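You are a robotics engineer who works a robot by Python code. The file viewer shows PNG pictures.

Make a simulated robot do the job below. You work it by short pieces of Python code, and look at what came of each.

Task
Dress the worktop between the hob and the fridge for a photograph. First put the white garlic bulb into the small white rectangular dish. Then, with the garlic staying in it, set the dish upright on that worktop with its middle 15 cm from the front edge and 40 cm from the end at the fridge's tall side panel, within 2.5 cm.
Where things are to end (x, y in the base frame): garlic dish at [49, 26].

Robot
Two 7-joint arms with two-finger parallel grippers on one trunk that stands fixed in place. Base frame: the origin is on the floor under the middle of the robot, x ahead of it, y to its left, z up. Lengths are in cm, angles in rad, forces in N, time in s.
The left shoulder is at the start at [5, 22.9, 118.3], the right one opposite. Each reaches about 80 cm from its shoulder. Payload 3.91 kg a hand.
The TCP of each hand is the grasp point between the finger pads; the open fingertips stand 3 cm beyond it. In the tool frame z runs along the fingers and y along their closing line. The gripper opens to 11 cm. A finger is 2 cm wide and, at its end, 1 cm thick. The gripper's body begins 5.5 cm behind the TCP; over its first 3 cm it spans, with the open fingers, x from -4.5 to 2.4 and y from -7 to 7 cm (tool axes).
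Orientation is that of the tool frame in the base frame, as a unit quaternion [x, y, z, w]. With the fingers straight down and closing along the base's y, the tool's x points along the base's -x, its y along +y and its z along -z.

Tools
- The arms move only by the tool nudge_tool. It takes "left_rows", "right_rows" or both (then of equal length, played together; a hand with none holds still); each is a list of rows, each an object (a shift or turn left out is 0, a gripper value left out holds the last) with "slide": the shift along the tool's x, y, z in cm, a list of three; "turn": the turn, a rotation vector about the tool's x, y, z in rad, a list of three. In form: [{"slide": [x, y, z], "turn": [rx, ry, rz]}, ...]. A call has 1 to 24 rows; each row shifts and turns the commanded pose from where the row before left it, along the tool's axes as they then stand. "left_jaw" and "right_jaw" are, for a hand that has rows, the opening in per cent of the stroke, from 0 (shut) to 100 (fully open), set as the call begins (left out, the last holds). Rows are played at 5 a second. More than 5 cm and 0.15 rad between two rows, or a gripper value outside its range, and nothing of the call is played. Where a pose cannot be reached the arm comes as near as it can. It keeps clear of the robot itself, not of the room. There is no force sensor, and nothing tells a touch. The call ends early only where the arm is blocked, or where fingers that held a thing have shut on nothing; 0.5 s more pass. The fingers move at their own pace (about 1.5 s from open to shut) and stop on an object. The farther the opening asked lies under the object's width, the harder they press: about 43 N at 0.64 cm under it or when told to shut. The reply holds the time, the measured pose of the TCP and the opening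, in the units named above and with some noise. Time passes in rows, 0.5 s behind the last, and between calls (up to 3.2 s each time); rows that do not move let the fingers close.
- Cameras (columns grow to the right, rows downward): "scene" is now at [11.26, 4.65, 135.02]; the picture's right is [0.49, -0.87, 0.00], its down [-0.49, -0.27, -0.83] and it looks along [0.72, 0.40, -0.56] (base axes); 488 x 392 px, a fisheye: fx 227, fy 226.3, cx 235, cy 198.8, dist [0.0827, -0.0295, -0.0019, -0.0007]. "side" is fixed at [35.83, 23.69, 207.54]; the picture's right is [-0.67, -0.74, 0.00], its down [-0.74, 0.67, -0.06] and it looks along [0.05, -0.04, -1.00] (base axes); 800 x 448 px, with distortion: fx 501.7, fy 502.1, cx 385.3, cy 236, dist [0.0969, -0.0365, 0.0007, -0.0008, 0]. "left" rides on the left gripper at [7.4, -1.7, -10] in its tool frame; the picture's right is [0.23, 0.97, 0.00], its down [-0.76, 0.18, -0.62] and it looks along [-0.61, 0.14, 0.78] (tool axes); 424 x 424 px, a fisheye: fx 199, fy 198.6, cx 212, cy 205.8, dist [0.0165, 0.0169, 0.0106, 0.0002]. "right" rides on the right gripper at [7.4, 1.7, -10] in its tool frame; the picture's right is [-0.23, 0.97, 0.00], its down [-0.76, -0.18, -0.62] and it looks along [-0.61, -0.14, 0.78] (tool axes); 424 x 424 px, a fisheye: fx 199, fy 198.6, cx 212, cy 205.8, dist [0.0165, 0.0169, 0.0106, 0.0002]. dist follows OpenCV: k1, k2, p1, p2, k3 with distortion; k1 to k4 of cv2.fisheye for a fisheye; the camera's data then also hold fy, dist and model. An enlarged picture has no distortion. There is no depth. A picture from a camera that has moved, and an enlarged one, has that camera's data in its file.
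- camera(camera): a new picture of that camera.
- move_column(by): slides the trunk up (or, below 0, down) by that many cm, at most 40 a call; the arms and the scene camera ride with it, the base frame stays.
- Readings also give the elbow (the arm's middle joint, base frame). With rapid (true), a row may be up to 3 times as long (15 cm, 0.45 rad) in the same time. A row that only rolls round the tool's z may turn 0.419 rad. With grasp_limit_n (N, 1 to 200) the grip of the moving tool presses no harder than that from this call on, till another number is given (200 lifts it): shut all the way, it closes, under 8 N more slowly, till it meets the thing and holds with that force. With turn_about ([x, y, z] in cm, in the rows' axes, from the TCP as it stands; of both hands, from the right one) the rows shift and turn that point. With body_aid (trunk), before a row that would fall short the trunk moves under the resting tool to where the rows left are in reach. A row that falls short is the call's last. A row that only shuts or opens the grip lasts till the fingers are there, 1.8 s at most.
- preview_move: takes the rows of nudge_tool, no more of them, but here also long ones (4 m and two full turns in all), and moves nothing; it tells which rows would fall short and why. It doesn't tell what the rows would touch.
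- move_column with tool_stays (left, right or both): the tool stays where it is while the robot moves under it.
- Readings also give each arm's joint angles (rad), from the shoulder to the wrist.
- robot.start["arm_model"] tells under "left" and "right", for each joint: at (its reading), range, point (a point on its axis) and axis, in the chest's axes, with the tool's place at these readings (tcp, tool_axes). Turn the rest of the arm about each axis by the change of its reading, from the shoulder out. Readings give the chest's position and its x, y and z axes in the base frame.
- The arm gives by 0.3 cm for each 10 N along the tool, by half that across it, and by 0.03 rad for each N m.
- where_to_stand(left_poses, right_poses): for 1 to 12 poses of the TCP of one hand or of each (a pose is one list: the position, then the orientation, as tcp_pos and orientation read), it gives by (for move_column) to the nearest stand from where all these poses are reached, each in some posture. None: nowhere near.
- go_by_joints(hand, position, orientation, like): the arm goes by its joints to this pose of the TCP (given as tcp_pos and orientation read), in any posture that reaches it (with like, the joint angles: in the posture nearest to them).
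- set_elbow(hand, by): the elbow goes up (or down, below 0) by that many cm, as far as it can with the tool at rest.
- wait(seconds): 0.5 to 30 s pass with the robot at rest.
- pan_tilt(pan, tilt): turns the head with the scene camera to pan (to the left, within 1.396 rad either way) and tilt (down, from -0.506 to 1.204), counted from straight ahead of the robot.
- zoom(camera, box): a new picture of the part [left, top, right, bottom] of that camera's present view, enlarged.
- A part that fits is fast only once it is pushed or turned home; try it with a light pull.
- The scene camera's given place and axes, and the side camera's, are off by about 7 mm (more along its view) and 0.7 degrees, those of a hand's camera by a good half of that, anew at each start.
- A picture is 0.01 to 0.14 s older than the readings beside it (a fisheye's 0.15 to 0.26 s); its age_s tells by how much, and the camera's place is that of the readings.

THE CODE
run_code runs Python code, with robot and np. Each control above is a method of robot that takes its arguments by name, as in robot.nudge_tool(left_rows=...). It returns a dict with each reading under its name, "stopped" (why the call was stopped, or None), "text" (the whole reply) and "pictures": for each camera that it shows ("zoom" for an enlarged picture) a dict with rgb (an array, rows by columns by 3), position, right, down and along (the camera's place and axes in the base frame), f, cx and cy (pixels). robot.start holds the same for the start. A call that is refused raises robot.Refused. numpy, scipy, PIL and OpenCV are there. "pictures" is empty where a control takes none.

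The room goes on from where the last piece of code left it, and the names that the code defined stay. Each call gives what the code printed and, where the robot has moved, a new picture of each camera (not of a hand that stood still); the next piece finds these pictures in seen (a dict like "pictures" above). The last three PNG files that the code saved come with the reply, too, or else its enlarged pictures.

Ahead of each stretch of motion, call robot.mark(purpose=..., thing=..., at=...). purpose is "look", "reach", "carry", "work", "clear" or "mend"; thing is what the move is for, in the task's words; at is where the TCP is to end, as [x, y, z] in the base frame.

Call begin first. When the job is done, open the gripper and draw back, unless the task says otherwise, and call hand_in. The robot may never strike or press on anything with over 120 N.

Request:
begin()

```text
The code runs in /workdir/runs/start0.
time_s: 0.0
left_tcp_pos: [21.78, 27.79, 126.29]
left_orientation: [-0.001, 1.0, 0.0, 0.0]
left_gripper_width: 10.99
left_joint angles: [0.365, 2.248, 0.442, 2.164, -0.543, 1.77, -2.405]
left_elbow: [-0.29, 46.67, 137.44]
right_tcp_pos: [28.7, 2.11, 124.78]
right_orientation: [0.0, 1.0, 0.0, 0.0]
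right_gripper_width: 11.0
right_joint angles: [1.99, 0.129, -1.129, 1.717, -1.049, 1.955, -1.354]
right_elbow: [33.07, -24.95, 131.55]
trunk travel left (down, up): [-40.3, 10.0]
chest position: [0.05, 0.1, 118.38]
chest axes: [[1.0, 0.0004, 0.0], [-0.0004, 1.0, 0.0], [0.0, 0.0, 1.0]]
head pan, tilt: [0.508, 0.592]
at 0 s; pictures: scene, right, left, side
```

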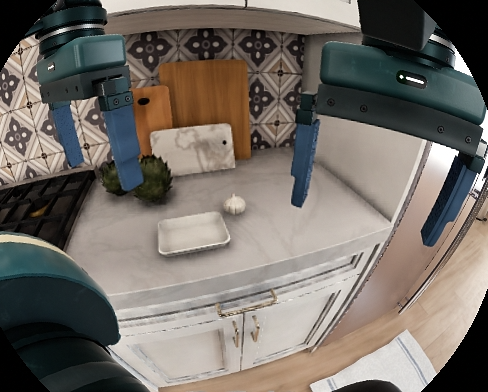

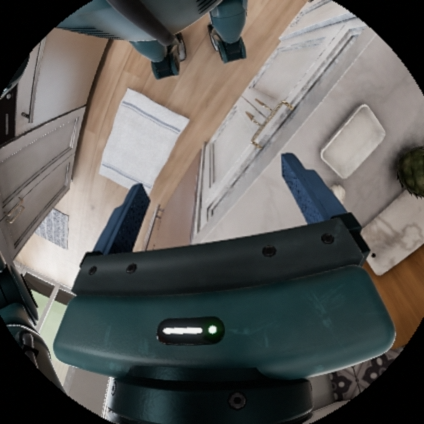

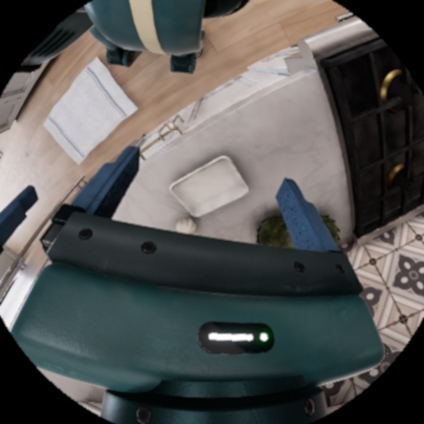

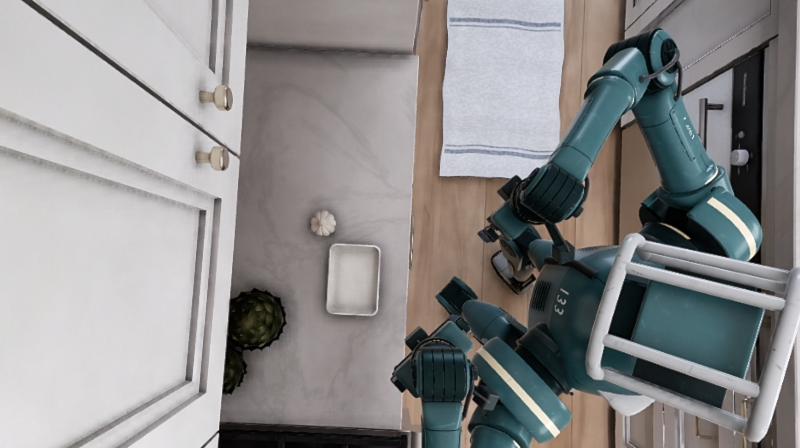

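```python
import pprint
print(robot.start.keys())
for k,p in robot.start['pictures'].items():
    print(k,{a:(b if a!='rgb' else b.shape) for a,b in p.items()})
pprint.pprint(robot.start['arm_model'])
z1=robot.zoom(camera='side',box=[280,190,420,330])
z2=robot.zoom(camera='scene',box=[140,170,270,275])
for z in (z1,z2):
    print(z['text']); p=z['pictures']['zoom']; print({a:(b if a!='rgb' else b.shape) for a,b in p.items()})
```

```text
dict_keys(['stopped', 'text', 'time_s', 'left_tcp_pos', 'left_orientation', 'left_gripper_width', 'left_joint angles', 'left_elbow', 'right_tcp_pos', 'right_orientation', 'right_gripper_width', 'right_joint angles', 'right_elbow', 'trunk travel left (down, up)', 'chest position', 'chest axes', 'head pan, tilt', 'pictures', 'arm_model'])
scene {'position': array([ 11.26,   4.65, 135.02]), 'right': array([ 0.4871, -0.8733,  0.    ]), 'down': array([-0.4873, -0.2718, -0.8298]), 'along': array([ 0.7247,  0.4042, -0.558 ]), 'f': 227.0, 'cx': 235.0, 'cy': 198.8, 'fy': 226.3, 'dist': array([ 0.0827, -0.0295, -0.0019, -0.0007]), 'model': 'fisheye', 'age_s': 0.179, 'rgb': (392, 488, 3)}
right {'position': array([ 21.47,   3.84, 134.78]), 'right': array([ 2.273e-01,  9.738e-01, -3.000e-04]), 'down': array([ 0.7613, -0.1774,  0.6237]), 'along': array([ 0.6073, -0.142 , -0.7817]), 'f': 199.0, 'cx': 212.0, 'cy': 205.8, 'fy': 198.6, 'dist': array([0.0165, 0.0169, 0.0106, 0.0002]), 'model': 'fisheye', 'age_s': 0.184, 'rgb': (424, 424, 3)}
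left {'position': array([ 14.33,  26.12, 136.29]), 'right': array([-2.289e-01,  9.734e-01,  4.000e-04]), 'down': array([0.761 , 0.1787, 0.6236]), 'along': array([ 0.607 ,  0.1431, -0.7817]), 'f': 199.0, 'cx': 212.0, 'cy': 205.8, 'fy': 198.6, 'dist': array([0.0165, 0.0169, 0.0106, 0.0002]), 'model': 'fisheye', 'age_s': 0.236, 'rgb': (424, 424, 3)}
side {'position': array([ 35.83,  23.69, 207.54]), 'right': array([-0.6741, -0.7387,  0.    ]), 'down': array([-0.7372,  0.6727, -0.0636]), 'along': array([ 0.047 , -0.0429, -0.998 ]), 'f': 501.7, 'cx': 385.3, 'cy': 236.0, 'fy': 502.1, 'dist': array([ 0.0969, -0.0365,  0.0007, -0.0008,  0.    ]), 'model': 'radial', 'age_s': 0.076, 'rgb': (448, 800, 3)}
{'left': {'at': [0.36512,
                 2.24729,
                 0.44227,
                 2.16473,
                 -0.54227,
                 1.77011,
                 -2.40437],
          'axis': [[0.0, -1.0, 0.0],
                   [0.9341, 0.0, 0.357],
                   [0.2235, -0.7798, -0.5848],
                   [0.6514, 0.5658, -0.5054],
                   [-0.7259, 0.6585, -0.1984],
                   [0.6718, 0.7407, 0.0004],
                   [-0.0006, 0.0, 1.0]],
          'point': [[5.0, 16.46, 0.0],
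                    [5.0, 22.9, 0.0],
                    [2.92, 30.15, 5.44],
                    [-0.48, 46.54, 19.4],
                    [6.93, 41.21, 22.98],
                    [21.74, 27.77, 27.03],
                    [21.74, 27.77, 21.53]],
          'range': [[-1.15192, 2.96706],
                    [-0.40143, 2.56563],
                    [-2.56563, 2.56563],
                    [0.03491, 2.51327],
                    [-2.86234, 2.86234],
                    [-2.00713, 2.00713],
                    [-3.00197, 3.00197]],
          'slides': [False, False, False, False, False, False, False],
          'tcp': [21.75, 27.77, 8.03],
          'tool_axes': [[-1.0, -0.0005, -0.0006],
                        [-0.0005, 1.0, 0.0],
                        [0.0006, 0.0, -1.0]]},
 'right': {'at': [1.9895,
                  0.12898,
                  -1.12923,
                  1.71705,
                  -1.04824,
                  1.95442,
                  -1.35507],
           'axis': [[0.0, -1.0, 0.0],
                    [0.4066, 0.0, -0.9136],
                    [0.906, -0.1287, 0.4032],
                    [-0.4179, -0.4238, 0.8036],
                    [-0.1988, 0.9057, 0.3743],
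                    [-0.9767, -0.2144, 0.0001],
                    [-0.0001, 0.0, -1.0]],
           'point': [[5.0, -16.46, 0.0],
                     [5.0, -22.9, 0.0],
                     [13.43, -24.1, 3.75],
                     [32.95, -25.1, 13.38],
                     [32.82, -16.39, 17.89],
                     [28.76, 2.08, 25.53],
                     [28.76, 2.08, 20.03]],
           'range': [[-1.15192, 2.96706],
                     [-0.40143, 2.56563],
                     [-2.56563, 2.56563],
                     [0.03491, 2.51327],
                     [-2.86234, 2.86234],
                     [-2.00713, 2.00713],
                     [-3.00197, 3.00197]],
           'slides': [False, False, False, False, False, False, False],
           'tcp': [28.76, 2.08, 6.53],
           'tool_axes': [[-1.0, -0.0005, 0.0001],
                         [-0.0005, 1.0, 0.0],
                         [-0.0001, 0.0, -1.0]]}}
3.21 times; it has an f, cx and cy of its own
{'position': array([ 35.83,  23.69, 207.54]), 'right': array([-0.6741, -0.7387,  0.    ]), 'down': array([-0.7372,  0.6727, -0.0636]), 'along': array([ 0.047 , -0.0429, -0.998 ]), 'f': 1611.4, 'cx': 512.5, 'cy': 147.4, 'age_s': 0.076, 'rgb': (448, 800, 3)}
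3.51 times; it has an f, cx and cy of its own
{'position': array([ 11.26,   4.65, 135.02]), 'right': array([ 0.4871, -0.8733,  0.    ]), 'down': array([-0.4873, -0.2718, -0.8298]), 'along': array([ 0.7247,  0.4042, -0.558 ]), 'f': 797.2, 'cx': 360.5, 'cy': 152.0, 'age_s': 0.179, 'rgb': (488, 488, 3)}
at 0 s; pictures: 002_zoom.png, 003_zoom.png
```

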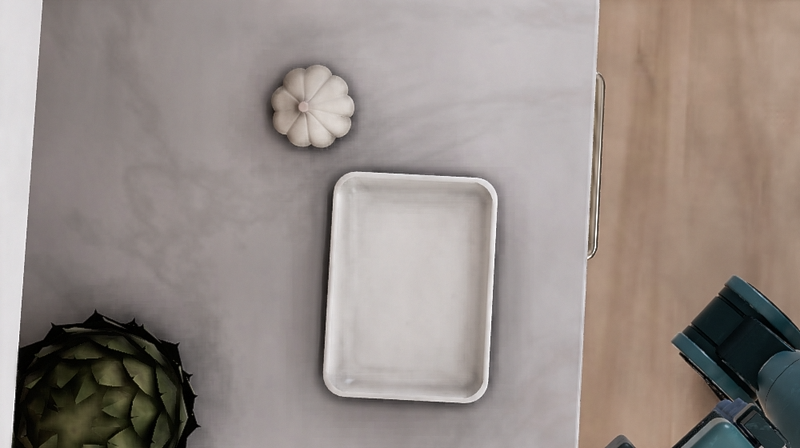

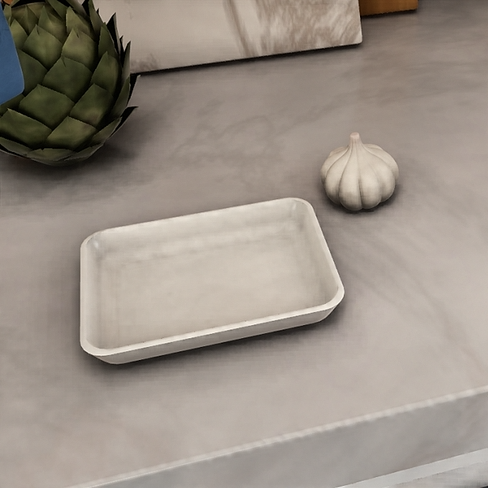

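```python
import cv2
from scipy.spatial.transform import Rotation as Rot
from PIL import Image, ImageDraw
def ray(p,u,v):
    K=np.array([[p['f'],0,p['cx']],[0,p.get('fy',p['f']),p['cy']],[0,0,1.]])
    pt=np.array([[[u,v]]],float)
    m=p.get('model')
    if m=='fisheye': x,y=cv2.fisheye.undistortPoints(pt,K,np.array(p['dist'],float))[0,0]
    elif m=='radial': x,y=cv2.undistortPoints(pt,K,np.array(p['dist'],float))[0,0]
    else: x,y=(u-p['cx'])/p['f'],(v-p['cy'])/p['f']
    d=x*np.array(p['right'])+y*np.array(p['down'])+np.array(p['along'])
    return np.array(p['position'],float),d/np.linalg.norm(d)
def proj(p,P):
    P=np.atleast_2d(np.array(P,float))-p['position']
    C=np.stack([P@p['right'],P@p['down'],P@p['along']],1)
    K=np.array([[p['f'],0,p['cx']],[0,p.get('fy',p['f']),p['cy']],[0,0,1.]])
    m=p.get('model')
    if m=='fisheye': return cv2.fisheye.projectPoints(C[:,None],np.zeros(3),np.zeros(3),K,np.array(p['dist'],float))[0][:,0]
    return cv2.projectPoints(C,np.zeros(3),np.zeros(3),K,np.array(p['dist'],float) if m=='radial' else None)[0][:,0]
def tri(*rs):
    A=np.zeros((3,3));b=np.zeros(3)
    for o,d in rs:
        M=np.eye(3)-np.outer(d,d);A+=M;b+=M@o
    P=np.linalg.solve(A,b)
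    return P,[round(float(np.linalg.norm(np.cross(P-o,d))),2) for o,d in rs]
def onz(p,u,v,z):
    o,d=ray(p,u,v);return o+d*(z-o[2])/d[2]
np.set_printoptions(precision=2,suppress=True)
A=z1['pictures']['zoom'];B=z2['pictures']['zoom']
print('tip',tri(ray(A,303,106),ray(B,355,134)))
print('gar centre',tri(ray(A,313,106),ray(B,360,176)))
for a,b in [((340,177),(305,201)),((491,184),(341,300)),((481,396),(88,350)),((329,391),(86,236))]:
    print(tri(ray(A,*a),ray(B,*b)))
z3=robot.zoom(camera='side',box=[230,10,450,130])
z4=robot.zoom(camera='scene',box=[290,130,430,270])
z5=robot.zoom(camera='left',box=[150,130,290,270])
```

```text
tip (array([ 51.53,  27.44, 105.41]), [0.09, 0.09])
gar centre (array([ 51.62,  27.09, 101.92]), [0.1, 0.1])
(array([ 46.96,  28.83, 102.14]), [0.03, 0.03])
(array([ 39.93,  21.87, 102.25]), [0.06, 0.06])
(array([ 30.09,  31.68, 102.35]), [0.19, 0.19])
(array([ 36.97,  38.73, 102.36]), [0.19, 0.19])
at 0 s; pictures: 004_zoom.png, 005_zoom.png, 006_zoom.png
```

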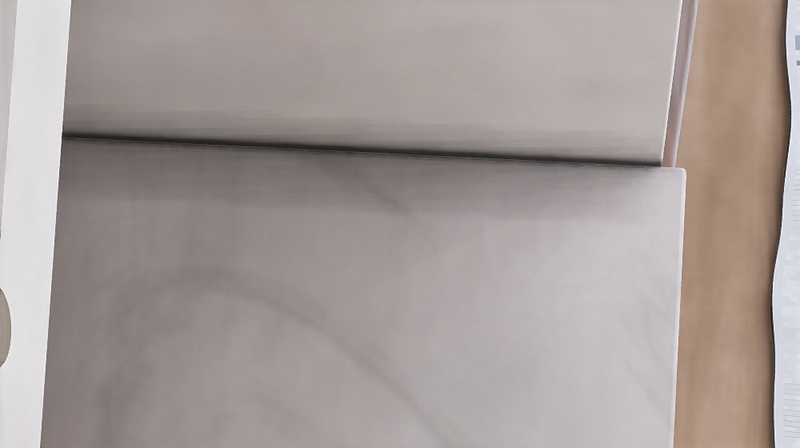

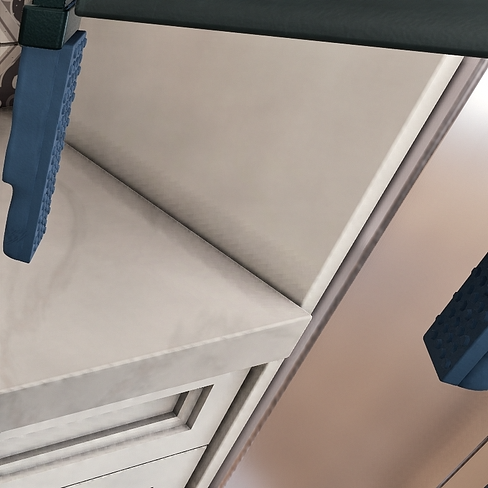

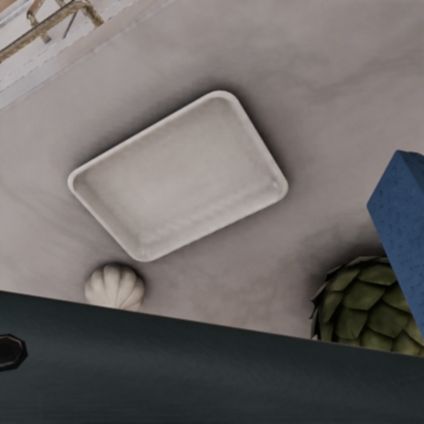

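```python
C=z3['pictures']['zoom'];D=z4['pictures']['zoom'];E=z5['pictures']['zoom']
print('corner',tri(ray(C,685,169),ray(D,312,316)))
for a,b,e in [((340,177),(305,201),(142,260)),((491,184),(341,300),(69,180)),((481,396),(88,350),(225,91)),((329,391),(86,236),(287,192))]:
    print(tri(ray(A,*a),ray(B,*b),ray(E,*e)), tri(ray(B,*b),ray(E,*e)), tri(ray(A,*a),ray(E,*e)))
for zt in (99,99.5,100,100.5):
    c=onz(C,685,169,zt);e1=onz(A,598,0,zt);e2=onz(A,579,447,zt);w=onz(C,63,135,zt)
    u=(e2-c)/np.linalg.norm(e2-c); n=(w-c)/np.linalg.norm(w-c)
    print(zt,c,e1,e2,u,n,'goal',c+40*u+15*n)
    c=onz(D,312,316,zt);e1=onz(B,487,387,zt);e2=onz(B,75,487,zt);w=onz(D,66,142,zt)
    u=(e2-c)/np.linalg.norm(e2-c); n=(w-c)/np.linalg.norm(w-c)
    print('  sc',c,e1,e2,u,n,'goal',c+40*u+15*n)
z6=robot.zoom(camera='right',box=[300,90,410,210])
z7=robot.zoom(camera='scene',box=[195,180,265,250])
z8=robot.zoom(camera='scene',box=[60,0,360,250])
```

```text
corner (array([ 64.76, -12.55, 100.8 ]), [0.06, 0.06])
(array([ 46.95,  29.27, 101.01]), [0.43, 0.82, 1.03]) (array([ 46.94,  29.51, 100.95]), [0.9, 0.9]) (array([47.24, 29.39, 99.3 ]), [0.44, 0.44])
(array([ 39.9 ,  22.25, 101.09]), [0.46, 0.76, 0.96]) (array([ 39.9 ,  22.5 , 101.02]), [0.83, 0.83]) (array([40.13, 22.16, 99.21]), [0.4, 0.4])
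(array([ 29.82,  32.03, 101.61]), [0.57, 0.51, 0.86]) (array([ 29.51,  32.14, 101.89]), [0.64, 0.64]) (array([29.98, 32.23, 99.35]), [0.46, 0.46])
(array([ 36.74,  39.07, 101.62]), [0.52, 0.56, 0.85]) (array([ 36.21,  38.93, 102.14]), [0.66, 0.66]) (array([36.99, 39.38, 99.86]), [0.44, 0.44])
99 [ 65.25 -13.1   99.  ] [44.44  7.98 99.  ] [23.16 29.25 99.  ] [-0.7   0.71 -0.  ] [0.71 0.7  0.  ] goal [47.77 25.77 99.  ]
  sc [ 67.6  -13.53  99.  ] [40.81 12.98 99.  ] [24.98 28.59 99.  ] [-0.71  0.7   0.  ] [0.71 0.7  0.  ] goal [49.8  25.15 99.  ]
99.5 [ 65.12 -12.93  99.5 ] [44.4   8.05 99.5 ] [23.22 29.22 99.5 ] [-0.7   0.71  0.  ] [0.71 0.7  0.  ] goal [47.63 25.94 99.5 ]
  sc [ 66.82 -13.28  99.5 ] [40.4  12.86 99.5 ] [24.79 28.26 99.5 ] [-0.71  0.7   0.  ] [0.71 0.7  0.  ] goal [49.02 25.41 99.5 ]
100 [ 64.98 -12.76 100.  ] [ 44.36   8.12 100.  ] [ 23.28  29.19 100.  ] [-0.7   0.71  0.  ] [0.71 0.7  0.  ] goal [ 47.5   26.11 100.  ]
  sc [ 66.04 -13.03 100.  ] [ 39.99  12.74 100.  ] [ 24.6   27.93 100.  ] [-0.71  0.7   0.  ] [0.71 0.7  0.  ] goal [ 48.24  25.66 100.  ]
100.5 [ 64.85 -12.59 100.5 ] [ 44.32   8.19 100.5 ] [ 23.33  29.17 100.5 ] [-0.7   0.71  0.  ] [0.71 0.7  0.  ] goal [ 47.36  26.27 100.5 ]
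  sc [ 65.26 -12.77 100.5 ] [ 39.58  12.63 100.5 ] [ 24.41  27.6  100.5 ] [-0.71  0.7   0.  ] [0.71 0.7  0.  ] goal [ 47.46  25.91 100.5 ]
at 0 s; pictures: 007_zoom.png, 008_zoom.png, 009_zoom.png
```

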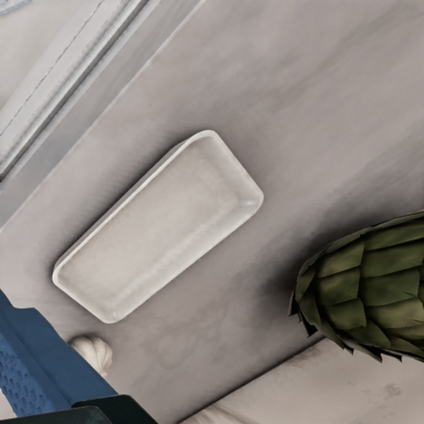

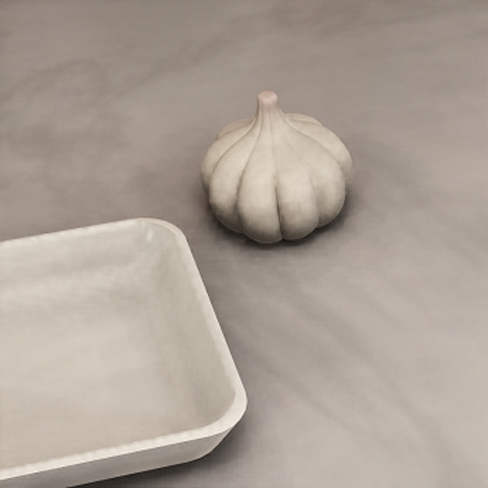

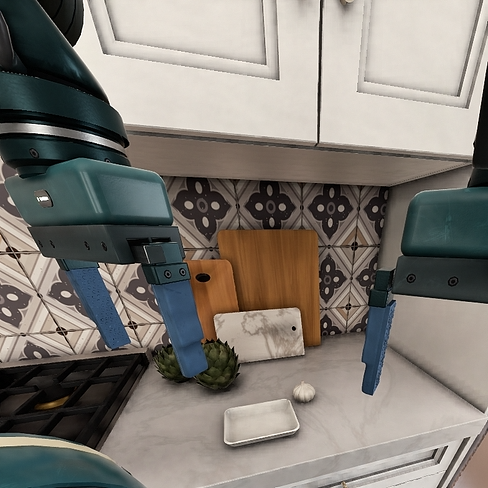

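```python
S=robot.start['pictures']; F=z6['pictures']['zoom'];G=z7['pictures']['zoom'];H=z8['pictures']['zoom']
P,_=tri(ray(H,317,146),ray(S['side'],240,157));print('cab',P,_,(P[:2]-[65,-12.8])@[.71,.70])
print('tip',tri(ray(A,303,106),ray(G,267,95)))
def Rdown(yaw,tilt=0.):
    # fingers down, turned by yaw about base z, then tilted about tool x
    return Rot.from_euler('z',yaw)*Rot.from_quat([0,1,0,0])*Rot.from_euler('x',tilt)
cmd={'p':np.array(robot.start['left_tcp_pos'],float),'R':Rot.from_quat(robot.start['left_orientation'])}
def rows_from(poses,p,R):
    rows=[]
    for q,Q in poses:
        rows.append({'slide':[float(x) for x in R.inv().apply(q-p)],'turn':[float(x) for x in (R.inv()*Q).as_rotvec()]})
        p,R=q,Q
    return rows
def bez(ctrl,t):
    c=[np.array(x,float) for x in ctrl]
    while len(c)>1: c=[a*(1-t)+b*t for a,b in zip(c[:-1],c[1:])]
    return c[0]
def path(ctrl,R1,n,rs=(0,1)):
    p0,R0=cmd['p'],cmd['R']
    ts=np.linspace(0,1,400);pts=np.array([bez([p0]+list(ctrl),t) for t in ts])
    L=np.r_[0,np.cumsum(np.linalg.norm(np.diff(pts,axis=0),axis=1))]
    rv=(R0.inv()*R1).as_rotvec();out=[]
    for i in range(1,n+1):
        s=0.5-0.5*np.cos(np.pi*i/n)
        q=np.array([np.interp(s*L[-1],L,pts[:,k]) for k in range(3)])
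        r=np.clip((i/n-rs[0])/(rs[1]-rs[0]),0,1);r=0.5-0.5*np.cos(np.pi*r)
        out.append((q,R0*Rot.from_rotvec(rv*r)))
    return out
def play(poses,**kw):
    rows=rows_from(poses,cmd['p'],cmd['R'])
    r=robot.nudge_tool(left_rows=rows,**kw)
    cmd['p'],cmd['R']=poses[-1]
    print(r['text']);print('stopped',r['stopped'],'err',np.array(r['left_tcp_pos'])-cmd['p'],(cmd['R'].inv()*Rot.from_quat(r['left_orientation'])).as_rotvec()*57.3)
    return r
def prev(poses):
    print(robot.preview_move(left_rows=rows_from(poses,cmd['p'],cmd['R']))['text'])
prev([(np.array([51.7,27.3,113.]),Rdown(0)),(np.array([51.7,27.3,103.7]),Rdown(0)),(np.array([51.7,27.3,110.]),Rdown(0)),(np.array([39.5,30,110.]),Rdown(0.3)),(np.array([39.5,30,104.]),Rdown(0.3)),(np.array([39.5,30,111.]),Rdown(0.3)),
      (np.array([34,25.5,109.]),Rdown(-np.pi/4,-0.25)),(np.array([34.5,26,103.5]),Rdown(-np.pi/4,-0.25)),(np.array([45,22,103.5]),Rdown(-np.pi/4,-0.25))])
print(Rdown(-np.pi/4,-0.25).as_matrix())
```

```text
cab [ 57.64  27.87 146.51] [0.25, 0.25] 23.24446091066222
tip (array([ 51.52,  27.46, 105.4 ]), [0.11, 0.11])
every row is in reach
[[-0.71  0.69  0.17]
 [ 0.71  0.69  0.17]
 [ 0.    0.25 -0.97]]
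at 0 s; pictures: scene, side
```

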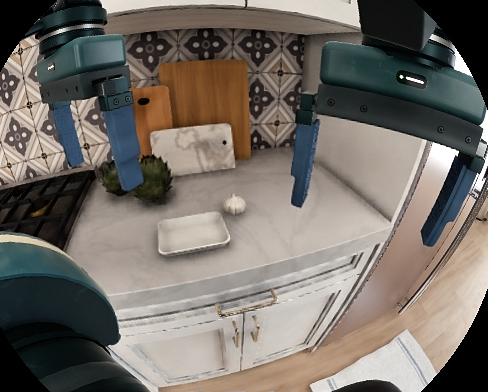

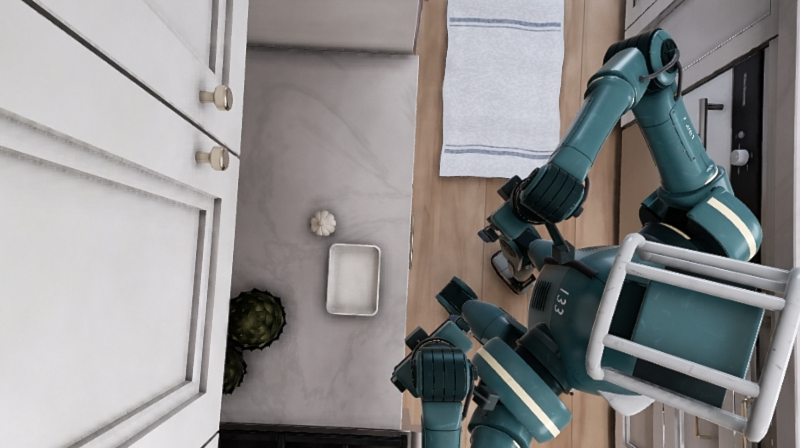

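```python
robot.mark(purpose='reach',thing='white garlic bulb',at=[51.7,27.3,103.7])
r=play(path([[42,27.5,121],[51.7,27.3,117],[51.7,27.3,111.5]],Rdown(0.3),15),left_jaw=76)
h1=robot.camera(camera='left')['pictures']['left']
h1g=robot.zoom(camera='left',box=[130,110,290,270])['pictures']['zoom']
h1d=robot.zoom(camera='left',box=[150,10,350,170])['pictures']['zoom']
s1=robot.zoom(camera='scene',box=[190,130,290,230])['pictures']['zoom']
```

```text
time_s: 3.4
left_tcp_pos: [51.59, 27.29, 111.49]
left_orientation: [-0.147, 0.989, 0.002, -0.002]
left_gripper_width: 8.42
left_joint angles: [-0.862, 2.473, 0.84, 1.443, -1.002, 1.433, -2.316]
left_elbow: [24.78, 40.93, 133.63]
right_tcp_pos: [28.7, 2.11, 124.78]
right_orientation: [-0.001, 1.0, 0.0, 0.0]
right_gripper_width: 11.0
right_joint angles: [1.99, 0.129, -1.129, 1.716, -1.047, 1.955, -1.356]
right_elbow: [32.98, -24.9, 131.89]
left joints allow a turn about the tool's z of: [0.698, -5.411]
trunk travel left (down, up): [-40.3, 10.0]
chest position: [0.05, 0.1, 118.35]
chest axes: [[1.0, 0.0, 0.0], [0.0, 1.0, 0.0], [0.0, 0.0, 1.0]]
head pan, tilt: [0.508, 0.592]
stopped None err [-0.11 -0.01 -0.01] [-0.26  0.19  0.28]
at 3 s; pictures: scene, left, side, 014_zoom.png, 015_zoom.png, 016_zoom.png
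```

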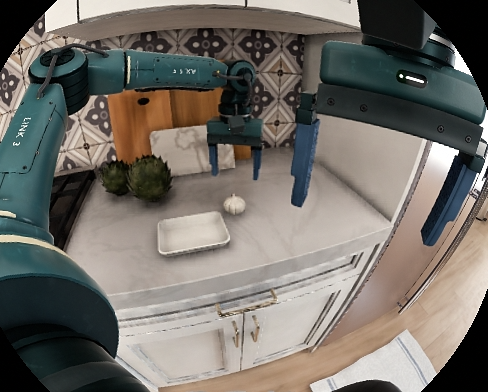

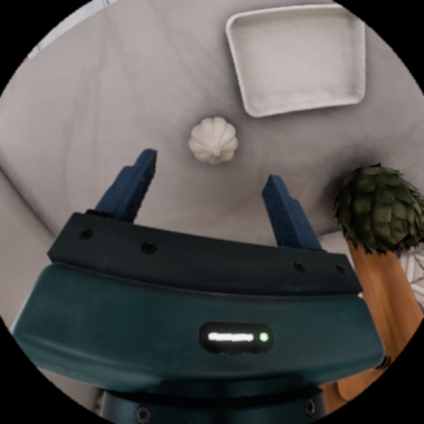

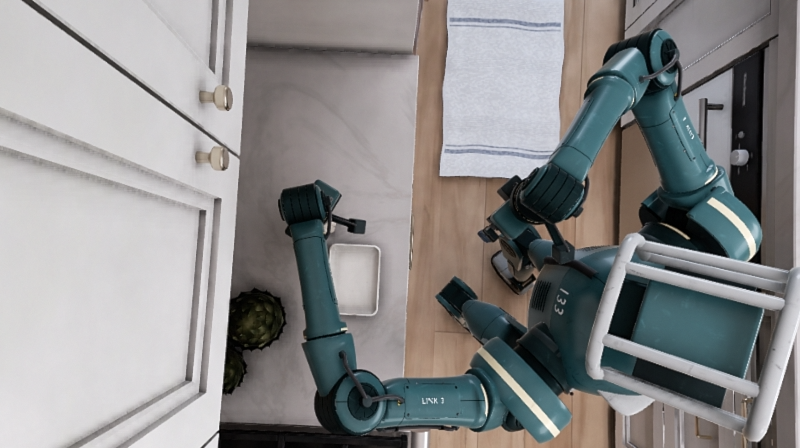

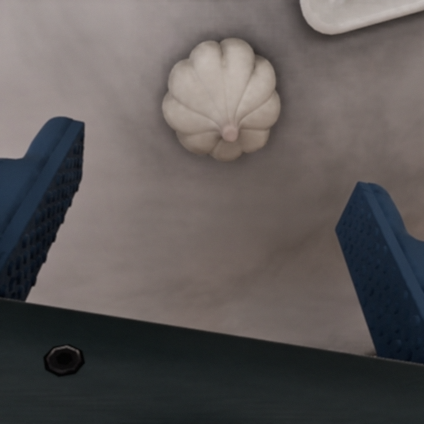

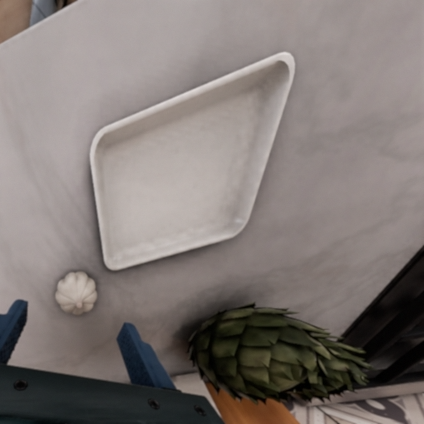

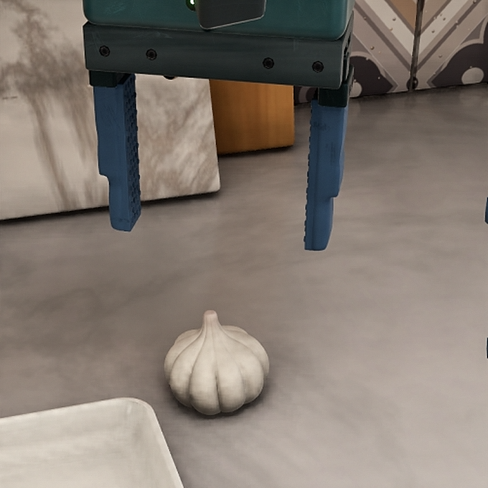

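```python
def tool(r,side='left'):
    return np.array(r[side+'_tcp_pos']),Rot.from_quat(r[side+'_orientation']),r[side+'_gripper_width']
r1=r
p,R,w=tool(r1)
def tips(r,side='left'):
    p,R,w=tool(r,side)
    return {(sx,sy):p+R.apply([sx,sy*w/2,3]) for sx in(-1,1) for sy in (-1,1)}
for k,v in tips(r1).items(): print(k,v,proj(s1,v),proj(h1g,v))
print(tri(ray(h1g,230,133),ray(s1,210,313)),tri(ray(h1g,230,133),ray(A,303,106),ray(s1,210,313)))
for e,d in [((142,260),(107,268)),((69,180),(95,135)),((225,91),(293,55)),((287,192),(241,233))]:
    print(tri(ray(E,*e),ray(h1d,*d)))
def save(p,name,pts=None,s=2,lines=None):
    im=Image.fromarray(p['rgb']);im=im.resize((im.width*s,im.height*s),Image.BICUBIC);d=ImageDraw.Draw(im)
    if pts is not None:
        for u,v in pts: u=(u+.5)*s;v=(v+.5)*s;d.ellipse([u-1.5,v-1.5,u+1.5,v+1.5],fill='red')
    im.save(name)
T=np.array(list(tips(r1).values()))
save(s1,'a.png',proj(s1,T));save(h1g,'b.png',proj(h1g,T));save(h1d,'c.png')
```

```text
(-1, -1) [ 53.76  23.56 108.47] [[302.03 260.38]] [[ 79.51 186.94]]
(-1, 1) [ 51.31  31.62 108.51] [[139.31 242.43]] [[325.22 235.5 ]]
(1, -1) [ 51.84  22.98 108.47] [[295.9  280.38]] [[ 82.61 129.29]]
(1, 1) [ 49.4   31.04 108.51] [[128.37 261.33]] [[348.19 186.43]]
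(array([ 50.76,  27.33, 105.87]), [0.15, 0.15]) (array([ 51.24,  27.47, 105.47]), [0.39, 0.34, 0.08])
(array([47.17, 29.7 , 99.31]), [0.13, 0.13])
(array([ 39.52,  22.53, 100.15]), [0.12, 0.12])
(array([29.63, 32.49, 99.93]), [0.1, 0.1])
(array([36.94, 39.9 , 99.82]), [0.07, 0.07])
at 3 s; pictures: a.png, b.png, c.png
```

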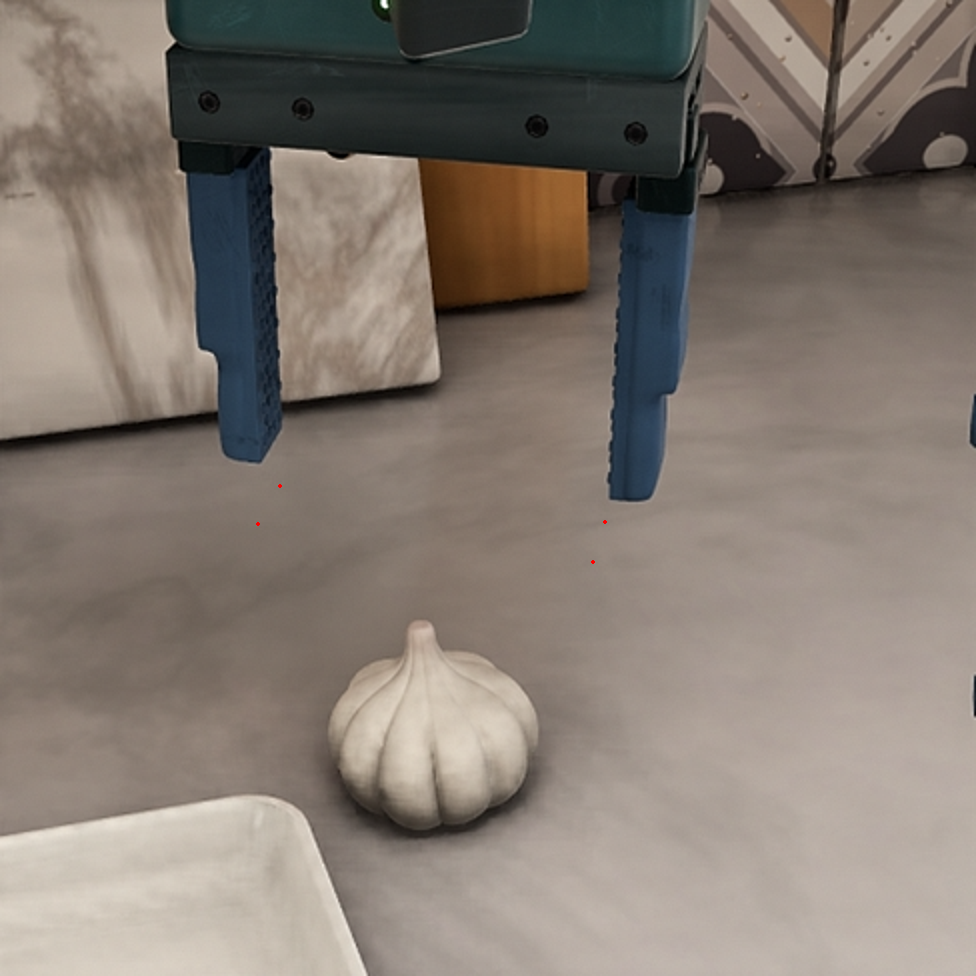

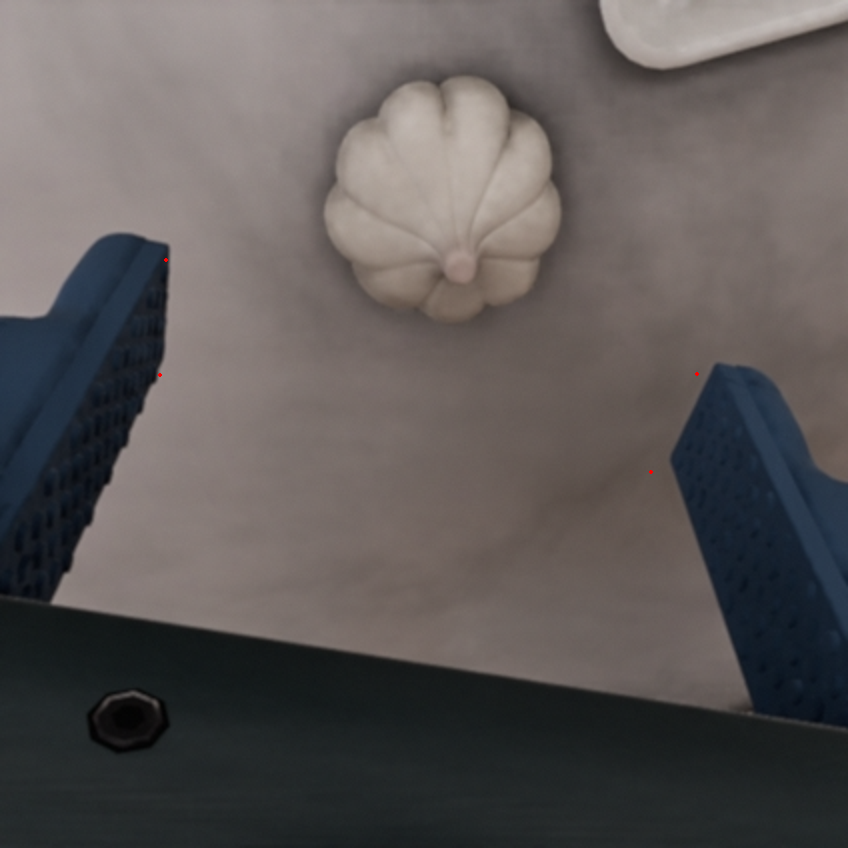

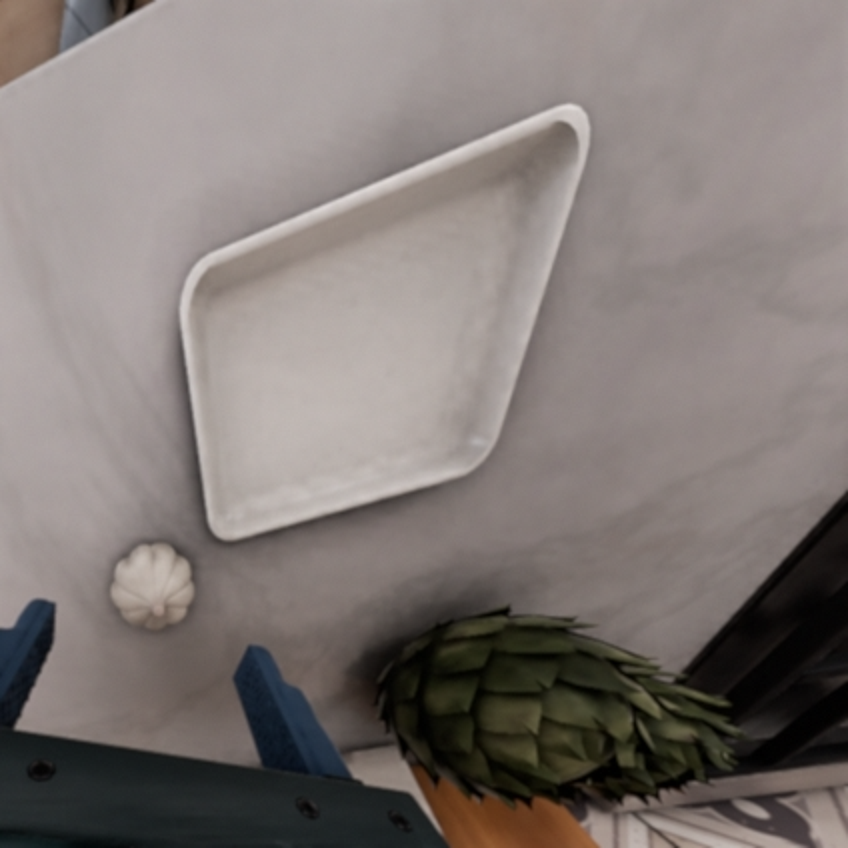

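```python
from scipy.optimize import least_squares
from scipy.ndimage import map_coordinates, gaussian_filter
cams=['scene','side','left','right']
def corr(p,x):
    M=np.stack([p['right'],p['down'],p['along']],1)
    q=dict(p);q['position']=np.array(p['position'])+M@x[:3]
    M2=M@Rot.from_rotvec(x[3:6]).as_matrix()
    q['right'],q['down'],q['along']=M2.T
    return q
T1=tips(r1);T0l=tips(robot.start);T0r=tips(robot.start,'right')
known=[('scene',s1,T1[(1,-1)],(305,249)),('scene',s1,T1[(1,1)],(130.5,231)),('scene',s1,T1[(-1,1)],(140.5,213)),
 ('left',h1g,T1[(1,-1)],(84.5,122)),('left',h1g,T1[(-1,-1)],(81.5,180)),('left',h1g,T1[(1,1)],(358,181.5)),('left',h1g,T1[(-1,1)],(335,230)),
 ('left',E,T0l[(1,1)],(397,150)),('left',E,T0l[(-1,1)],(367,205)),
 ('scene',D,T0r[(1,1)],(29,263)),('scene',D,T0r[(1,-1)],(441,380)),('scene',D,T0r[(-1,-1)],(423,337))]
free={'tip':[('side',A,(303,106)),('scene',G,(267,95)),('scene',s1,(210,313)),('left',h1g,(229.5,133))],
      'corner':[('side',C,(686,168)),('scene',D,(313,316))]}
rim=[('side',A,[(331,200),(323,370),(360,171.5),(470,177),(497,205),(488,380),(345,397),(462,403),(338,178),(491,185),(481,397),(329,390)]),
 ('scene',B,[(110,229),(285,197.5),(314,210),(343,285),(110,354),(325,309),(80,255),(80,335)]),
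 ('left',E,[(85,163),(208,93),(238,100),(286,180),(278,201),(153,259),(132,257),(71,190)]),
 ('right',F,[(58,262),(220,137),(262,190),(256,211),(120,320),(100,319),(55,284)]),
 ('left',h1d,[(u/2-.25,v/2-.25) for u,v in [(215,251),(555,106),(588,150),(497,440),(470,472),(240,539),(207,520),(181,315),(583,108),(191,268),(216,537),(487,460)]])]
def sdf(P,d):
    cx,cy,yaw,a,b,rr,z=d
    uu=np.array([np.cos(yaw),np.sin(yaw)]);nn=np.array([uu[1],-uu[0]])
    q=np.abs([(P[:2]-[cx,cy])@uu,(P[:2]-[cx,cy])@nn])-[a-rr,b-rr]
    return np.linalg.norm(np.maximum(q,0))+min(max(q),0)-rr
sig={'scene':(.5,.5,.9,.009,.009,.009),'side':(.5,.5,.9,.009,.009,.009),'left':(.3,.3,.5,.005,.005,.005),'right':(.3,.3,.5,.005,.005,.005)}
def res(x,verbose=False):
    X={c:x[6*i:6*i+6] for i,c in enumerate(cams)};d=x[24:31];out=[]
    for c in cams: out+=list(X[c]/sig[c])
    for c,p,P,uv in known:
        o,dd=ray(corr(p,X[c]),*uv);e=np.cross(P-o,dd);out+=list(e/.08)
        if verbose:print(c,'known',np.linalg.norm(e).round(2))
    for i,(k,obs) in enumerate(free.items()):
        P=x[31+3*i:34+3*i]
        for c,p,uv in obs:
            o,dd=ray(corr(p,X[c]),*uv);e=np.cross(P-o,dd);out+=list(e/.1)
            if verbose:print(c,k,P,np.linalg.norm(e).round(2))
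    for c,p,uvs in rim:
        q=corr(p,X[c]);e=np.array([sdf(onz(q,u,v,d[6]),d) for u,v in uvs]);out+=list(e/.14)
        if verbose:print(c,e)
    return np.array(out)
x0=np.r_[np.zeros(24),38.4,31,2.36,7.5,5.4,1.5,100,51.5,27.5,103.5,65,-12.8,98]
sol=least_squares(res,x0);x=sol.x;res(x,True)
X={c:x[6*i:6*i+6] for i,c in enumerate(cams)}
for c in cams:print(c,X[c][:3],X[c][3:]*57.3)
sd=np.sqrt(np.diag(np.linalg.inv(sol.jac.T@sol.jac)))
print(x[24:],sd[24:])
print('gar',tri(ray(corr(A,X['side']),313,106),ray(corr(s1,X['scene']),216.5,371),ray(corr(h1g,X['left']),221.5,100)))
```

```text
scene known 0.1
scene known 0.03
scene known 0.08
left known 0.07
left known 0.04
left known 0.11
left known 0.08
left known 0.03
left known 0.13
scene known 0.02
scene known 0.05
scene known 0.04
side tip [ 52.13  28.17 103.09] 0.04
scene tip [ 52.13  28.17 103.09] 0.03
scene tip [ 52.13  28.17 103.09] 0.03
left tip [ 52.13  28.17 103.09] 0.04
side corner [ 65.71 -12.71  98.26] 0.0
scene corner [ 65.71 -12.71  98.26] 0.0
side [ 0.02 -0.06 -0.02 -0.05  0.02 -0.02 -0.02  0.01 -0.   -0.05  0.01 -0.04]
scene [-0.06  0.09  0.03  0.03 -0.07 -0.1   0.04  0.01]
left [ 0.08  0.05  0.06  0.03  0.02 -0.1   0.   -0.04]
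right [ 0.11 -0.03  0.01 -0.02  0.12 -0.02 -0.01]
left [-0.02 -0.   -0.06 -0.04 -0.05 -0.02  0.07 -0.04 -0.04  0.04  0.05  0.1 ]
scene [-0.36  1.27  1.31] [-0.16  0.14  0.2 ]
side [-0.13  0.06 -0.17] [-0.13 -0.29 -0.02]
left [-0.2   0.07  0.31] [-0.53  0.01  0.15]
right [ 0.17 -0.06 -0.15] [ 0.12  0.07 -0.02]
[ 38.88  31.09   2.36   7.53   5.53   1.52  99.94  52.13  28.17 103.09
  65.71 -12.71  98.26] [0.08 0.08 0.01 0.04 0.04 0.16 0.1  0.12 0.09 0.15 0.4  0.2  0.38]
gar (array([52.25, 27.85, 99.4 ]), [0.06, 0.03, 0.03])
at 3 s; pictures: none, as the robot has not moved
```

```python
U=np.array([np.cos(x[26]),np.sin(x[26]),0]);N=np.array([U[1],-U[0],0]);dc=np.array([x[24],x[25],0])
cA,cB,cE,cF,cd,cG,cs1=corr(A,X['side']),corr(B,X['scene']),corr(E,X['left']),corr(F,X['right']),corr(h1d,X['left']),corr(G,X['scene']),corr(s1,X['scene'])
for zt in (96.5,97,97.5,98,98.5):
    print(zt,[round(float((onz(p,u,v,zt)-dc)@N),2) for p,u,v in [(cA,598.5,0),(cA,579,447),(cB,487,387),(cB,75,487),(cd,0,44.5),(cd,80,0),(cF,0,231),(cF,204,0)]])
# texture match on the worktop
def ortho(p,z,ur,nr,st=.1):
    uu,nn=np.meshgrid(np.arange(*ur,st),np.arange(*nr,st));P=dc+uu[...,None]*U+nn[...,None]*N+[0,0,z]
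    uv=proj(p,P.reshape(-1,3)).reshape(*uu.shape,2).astype(np.float32)
    return cv2.remap(p['rgb'],uv[...,0],uv[...,1],cv2.INTER_CUBIC)
zA=robot.zoom(camera='scene',box=[150,225,195,270])['pictures']['zoom']
zB=robot.zoom(camera='scene',box=[195,210,240,255])['pictures']['zoom']
def enh(p,name,s=2):
    g=cv2.cvtColor(p['rgb'],cv2.COLOR_RGB2GRAY);g=cv2.createCLAHE(3,(2,2)).apply(g)
    Image.fromarray(cv2.resize(g,None,fx=s,fy=s,interpolation=cv2.INTER_CUBIC)).save(name)
enh(zA,'a.png');enh(zB,'b.png')
zC=robot.zoom(camera='side',box=[312,238,396,322])['pictures']['zoom'];enh(zC,'c.png')
```

```text
96.5 [-11.87, -11.89, -10.66, -10.69, -12.27, -12.26, -10.88, -10.86]
97 [-11.85, -11.87, -11.03, -11.06, -12.04, -12.03, -11.15, -11.13]
97.5 [-11.83, -11.85, -11.4, -11.43, -11.81, -11.79, -11.41, -11.4]
98 [-11.81, -11.82, -11.77, -11.8, -11.57, -11.56, -11.68, -11.67]
98.5 [-11.79, -11.8, -12.14, -12.16, -11.34, -11.33, -11.95, -11.94]
at 3 s; pictures: a.png, b.png, c.png
```

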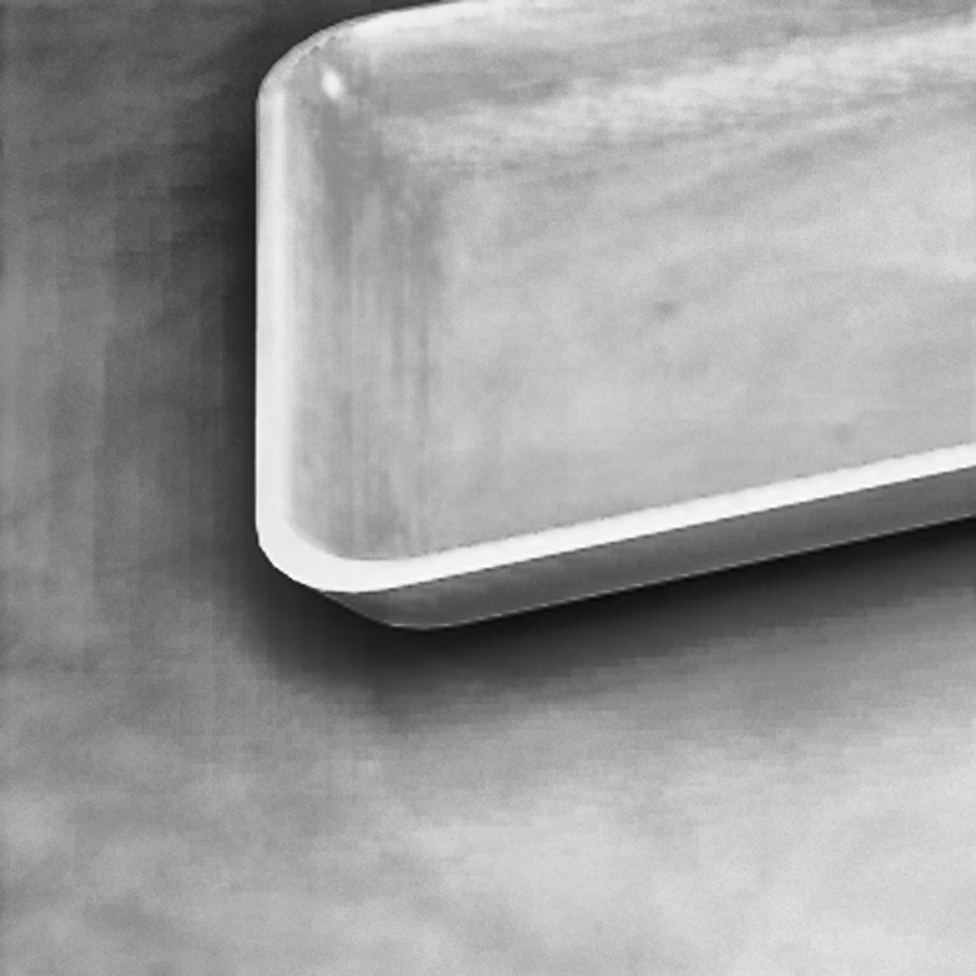

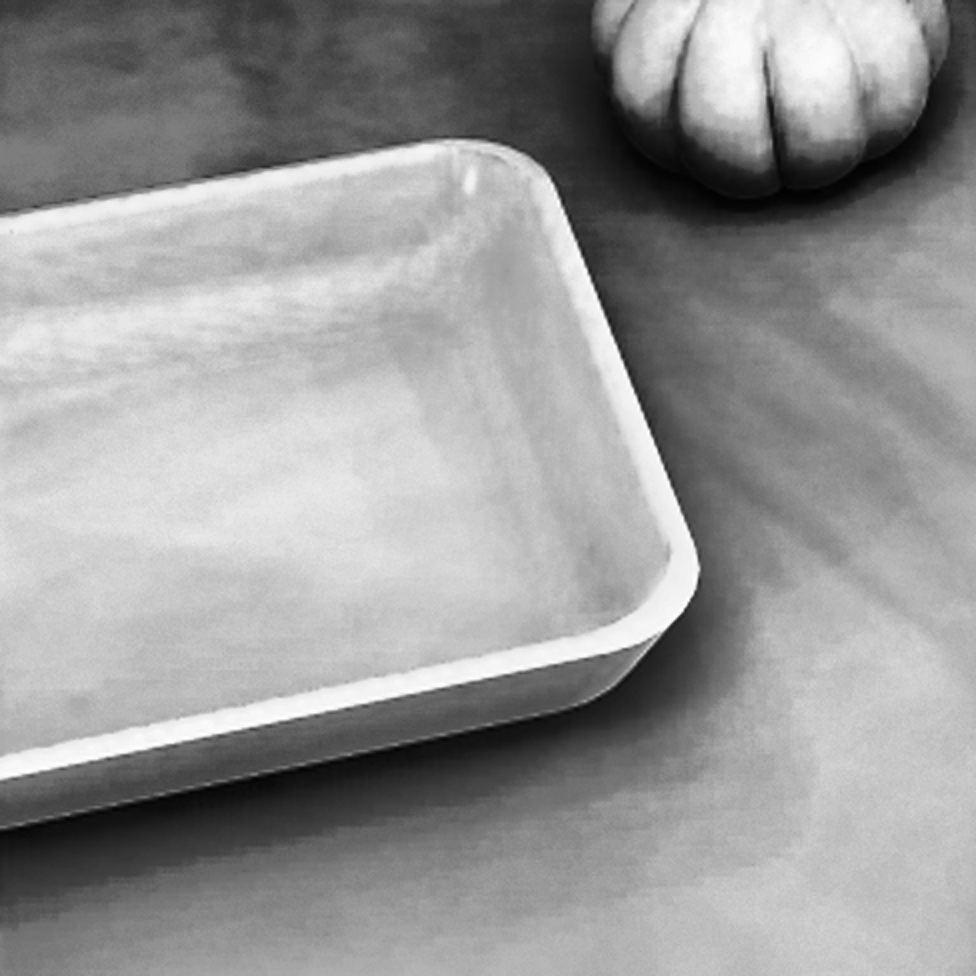

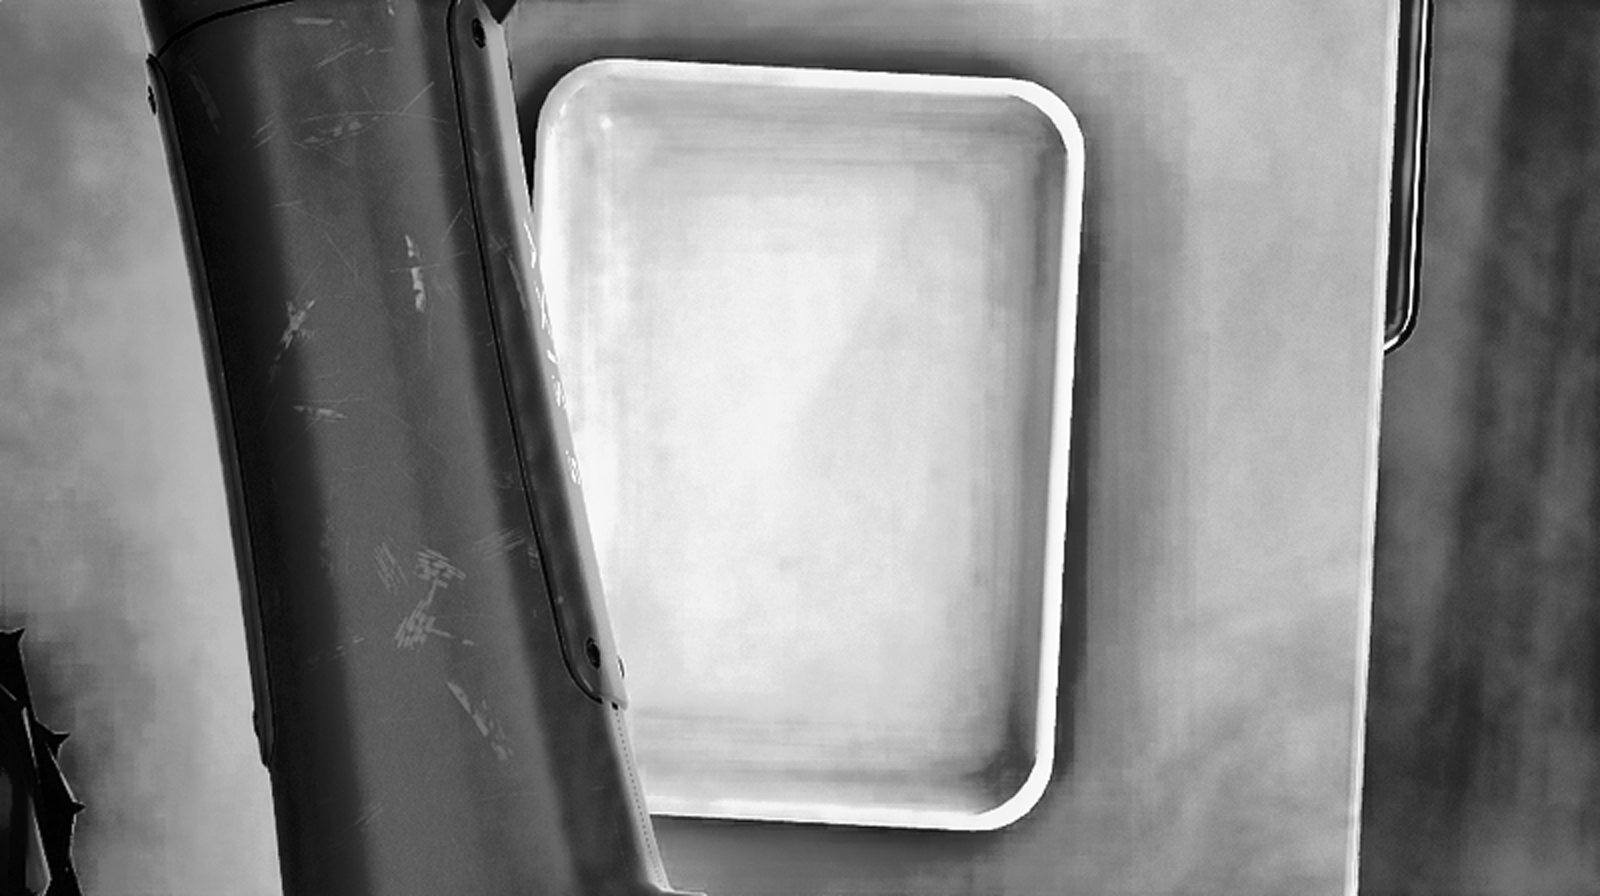

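```python
czA,czB=corr(zA,X['scene']),corr(zB,X['scene']);d0=x[24:31]
for p,pts in [(czA,[(325,593),(345,604),(365,615),(385,625),(420,629),(500,617),(900,535),(500,564),(900,481)]),(czB,[(668,628),(650,648),(632,668),(615,686),(580,706),(300,765),(300,717)])]:
    for u,v in pts:
        print((u,v),np.array([-sdf(onz(p,u/2-.25,v/2-.25,d0[6]-h),d0) for h in (0,.5,1,1.5,2,2.3)]))
# garlic's lower outline
o,d=ray(cs1,215,415);g=np.array([52.25,27.85])
for z in (97.5,98,98.5,99): print(z,np.linalg.norm(onz(cs1,215,415,z)[:2]-g))
# texture match
ch=corr(h1,X['left']);cl0=corr(S['left'],X['left'])
def hp(im):
    g=cv2.cvtColor(im,cv2.COLOR_RGB2GRAY).astype(float);g=gaussian_filter(g,2)-gaussian_filter(g,8);g=g[8:-8,8:-8];return (g-g.mean())/g.std()
for nm,p,q,ur,nr in [('A-B',cA,cB,(-17,-10),(-10,2)),('A-h',cA,ch,(-18,-10),(-10,2)),('B-h',cB,ch,(-17,-10),(-10,2)),('A-B2',cA,cB,(-7,0),(8,22))]:
    zs=np.arange(96,99.5,.1);sc=[(hp(ortho(p,z,ur,nr))*hp(ortho(q,z,ur,nr))).mean() for z in zs];print(nm,zs[np.argmax(sc)],max(sc))
```

```text
(325, 593) [-0.02  0.32  0.53  0.51  0.43  0.38]
(345, 604) [-0.15  0.26  0.6   0.74  0.67  0.62]
(365, 615) [-0.33  0.12  0.54  0.86  0.9   0.86]
(385, 625) [-0.53 -0.06  0.4   0.83  1.12  1.1 ]
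(420, 629) [-0.7  -0.23  0.24  0.72  1.19  1.48]
(500, 617) [-0.78 -0.31  0.17  0.64  1.11  1.4 ]
(900, 535) [-0.81 -0.34  0.13  0.6   1.08  1.36]
(500, 564) [0.06 0.54 1.03 1.51 2.   2.29]
(900, 481) [0.06 0.55 1.03 1.52 2.   2.29]
(668, 628) [0.03 0.32 0.44 0.35 0.23 0.16]
(650, 648) [-0.08  0.31  0.6   0.67  0.56  0.49]
(632, 668) [-0.29  0.17  0.58  0.88  0.88  0.81]
(615, 686) [-0.52 -0.04  0.43  0.87  1.15  1.11]
(580, 706) [-0.73 -0.25  0.22  0.69  1.17  1.45]
(300, 765) [-0.73 -0.26  0.22  0.69  1.17  1.45]
(300, 717) [0.06 0.54 1.03 1.51 2.   2.29]
97.5 1.417455597195911
98 2.050329434091726
98.5 2.6840225680139556
99 3.3180656174852916
A-B 97.99999999999989 0.21016396406753246
A-h 96.0 0.4016167844192146
B-h 99.3999999999998 0.05934405773977807
A-B2 98.09999999999988 0.8192267097149986
at 3 s; pictures: none, as the robot has not moved
```

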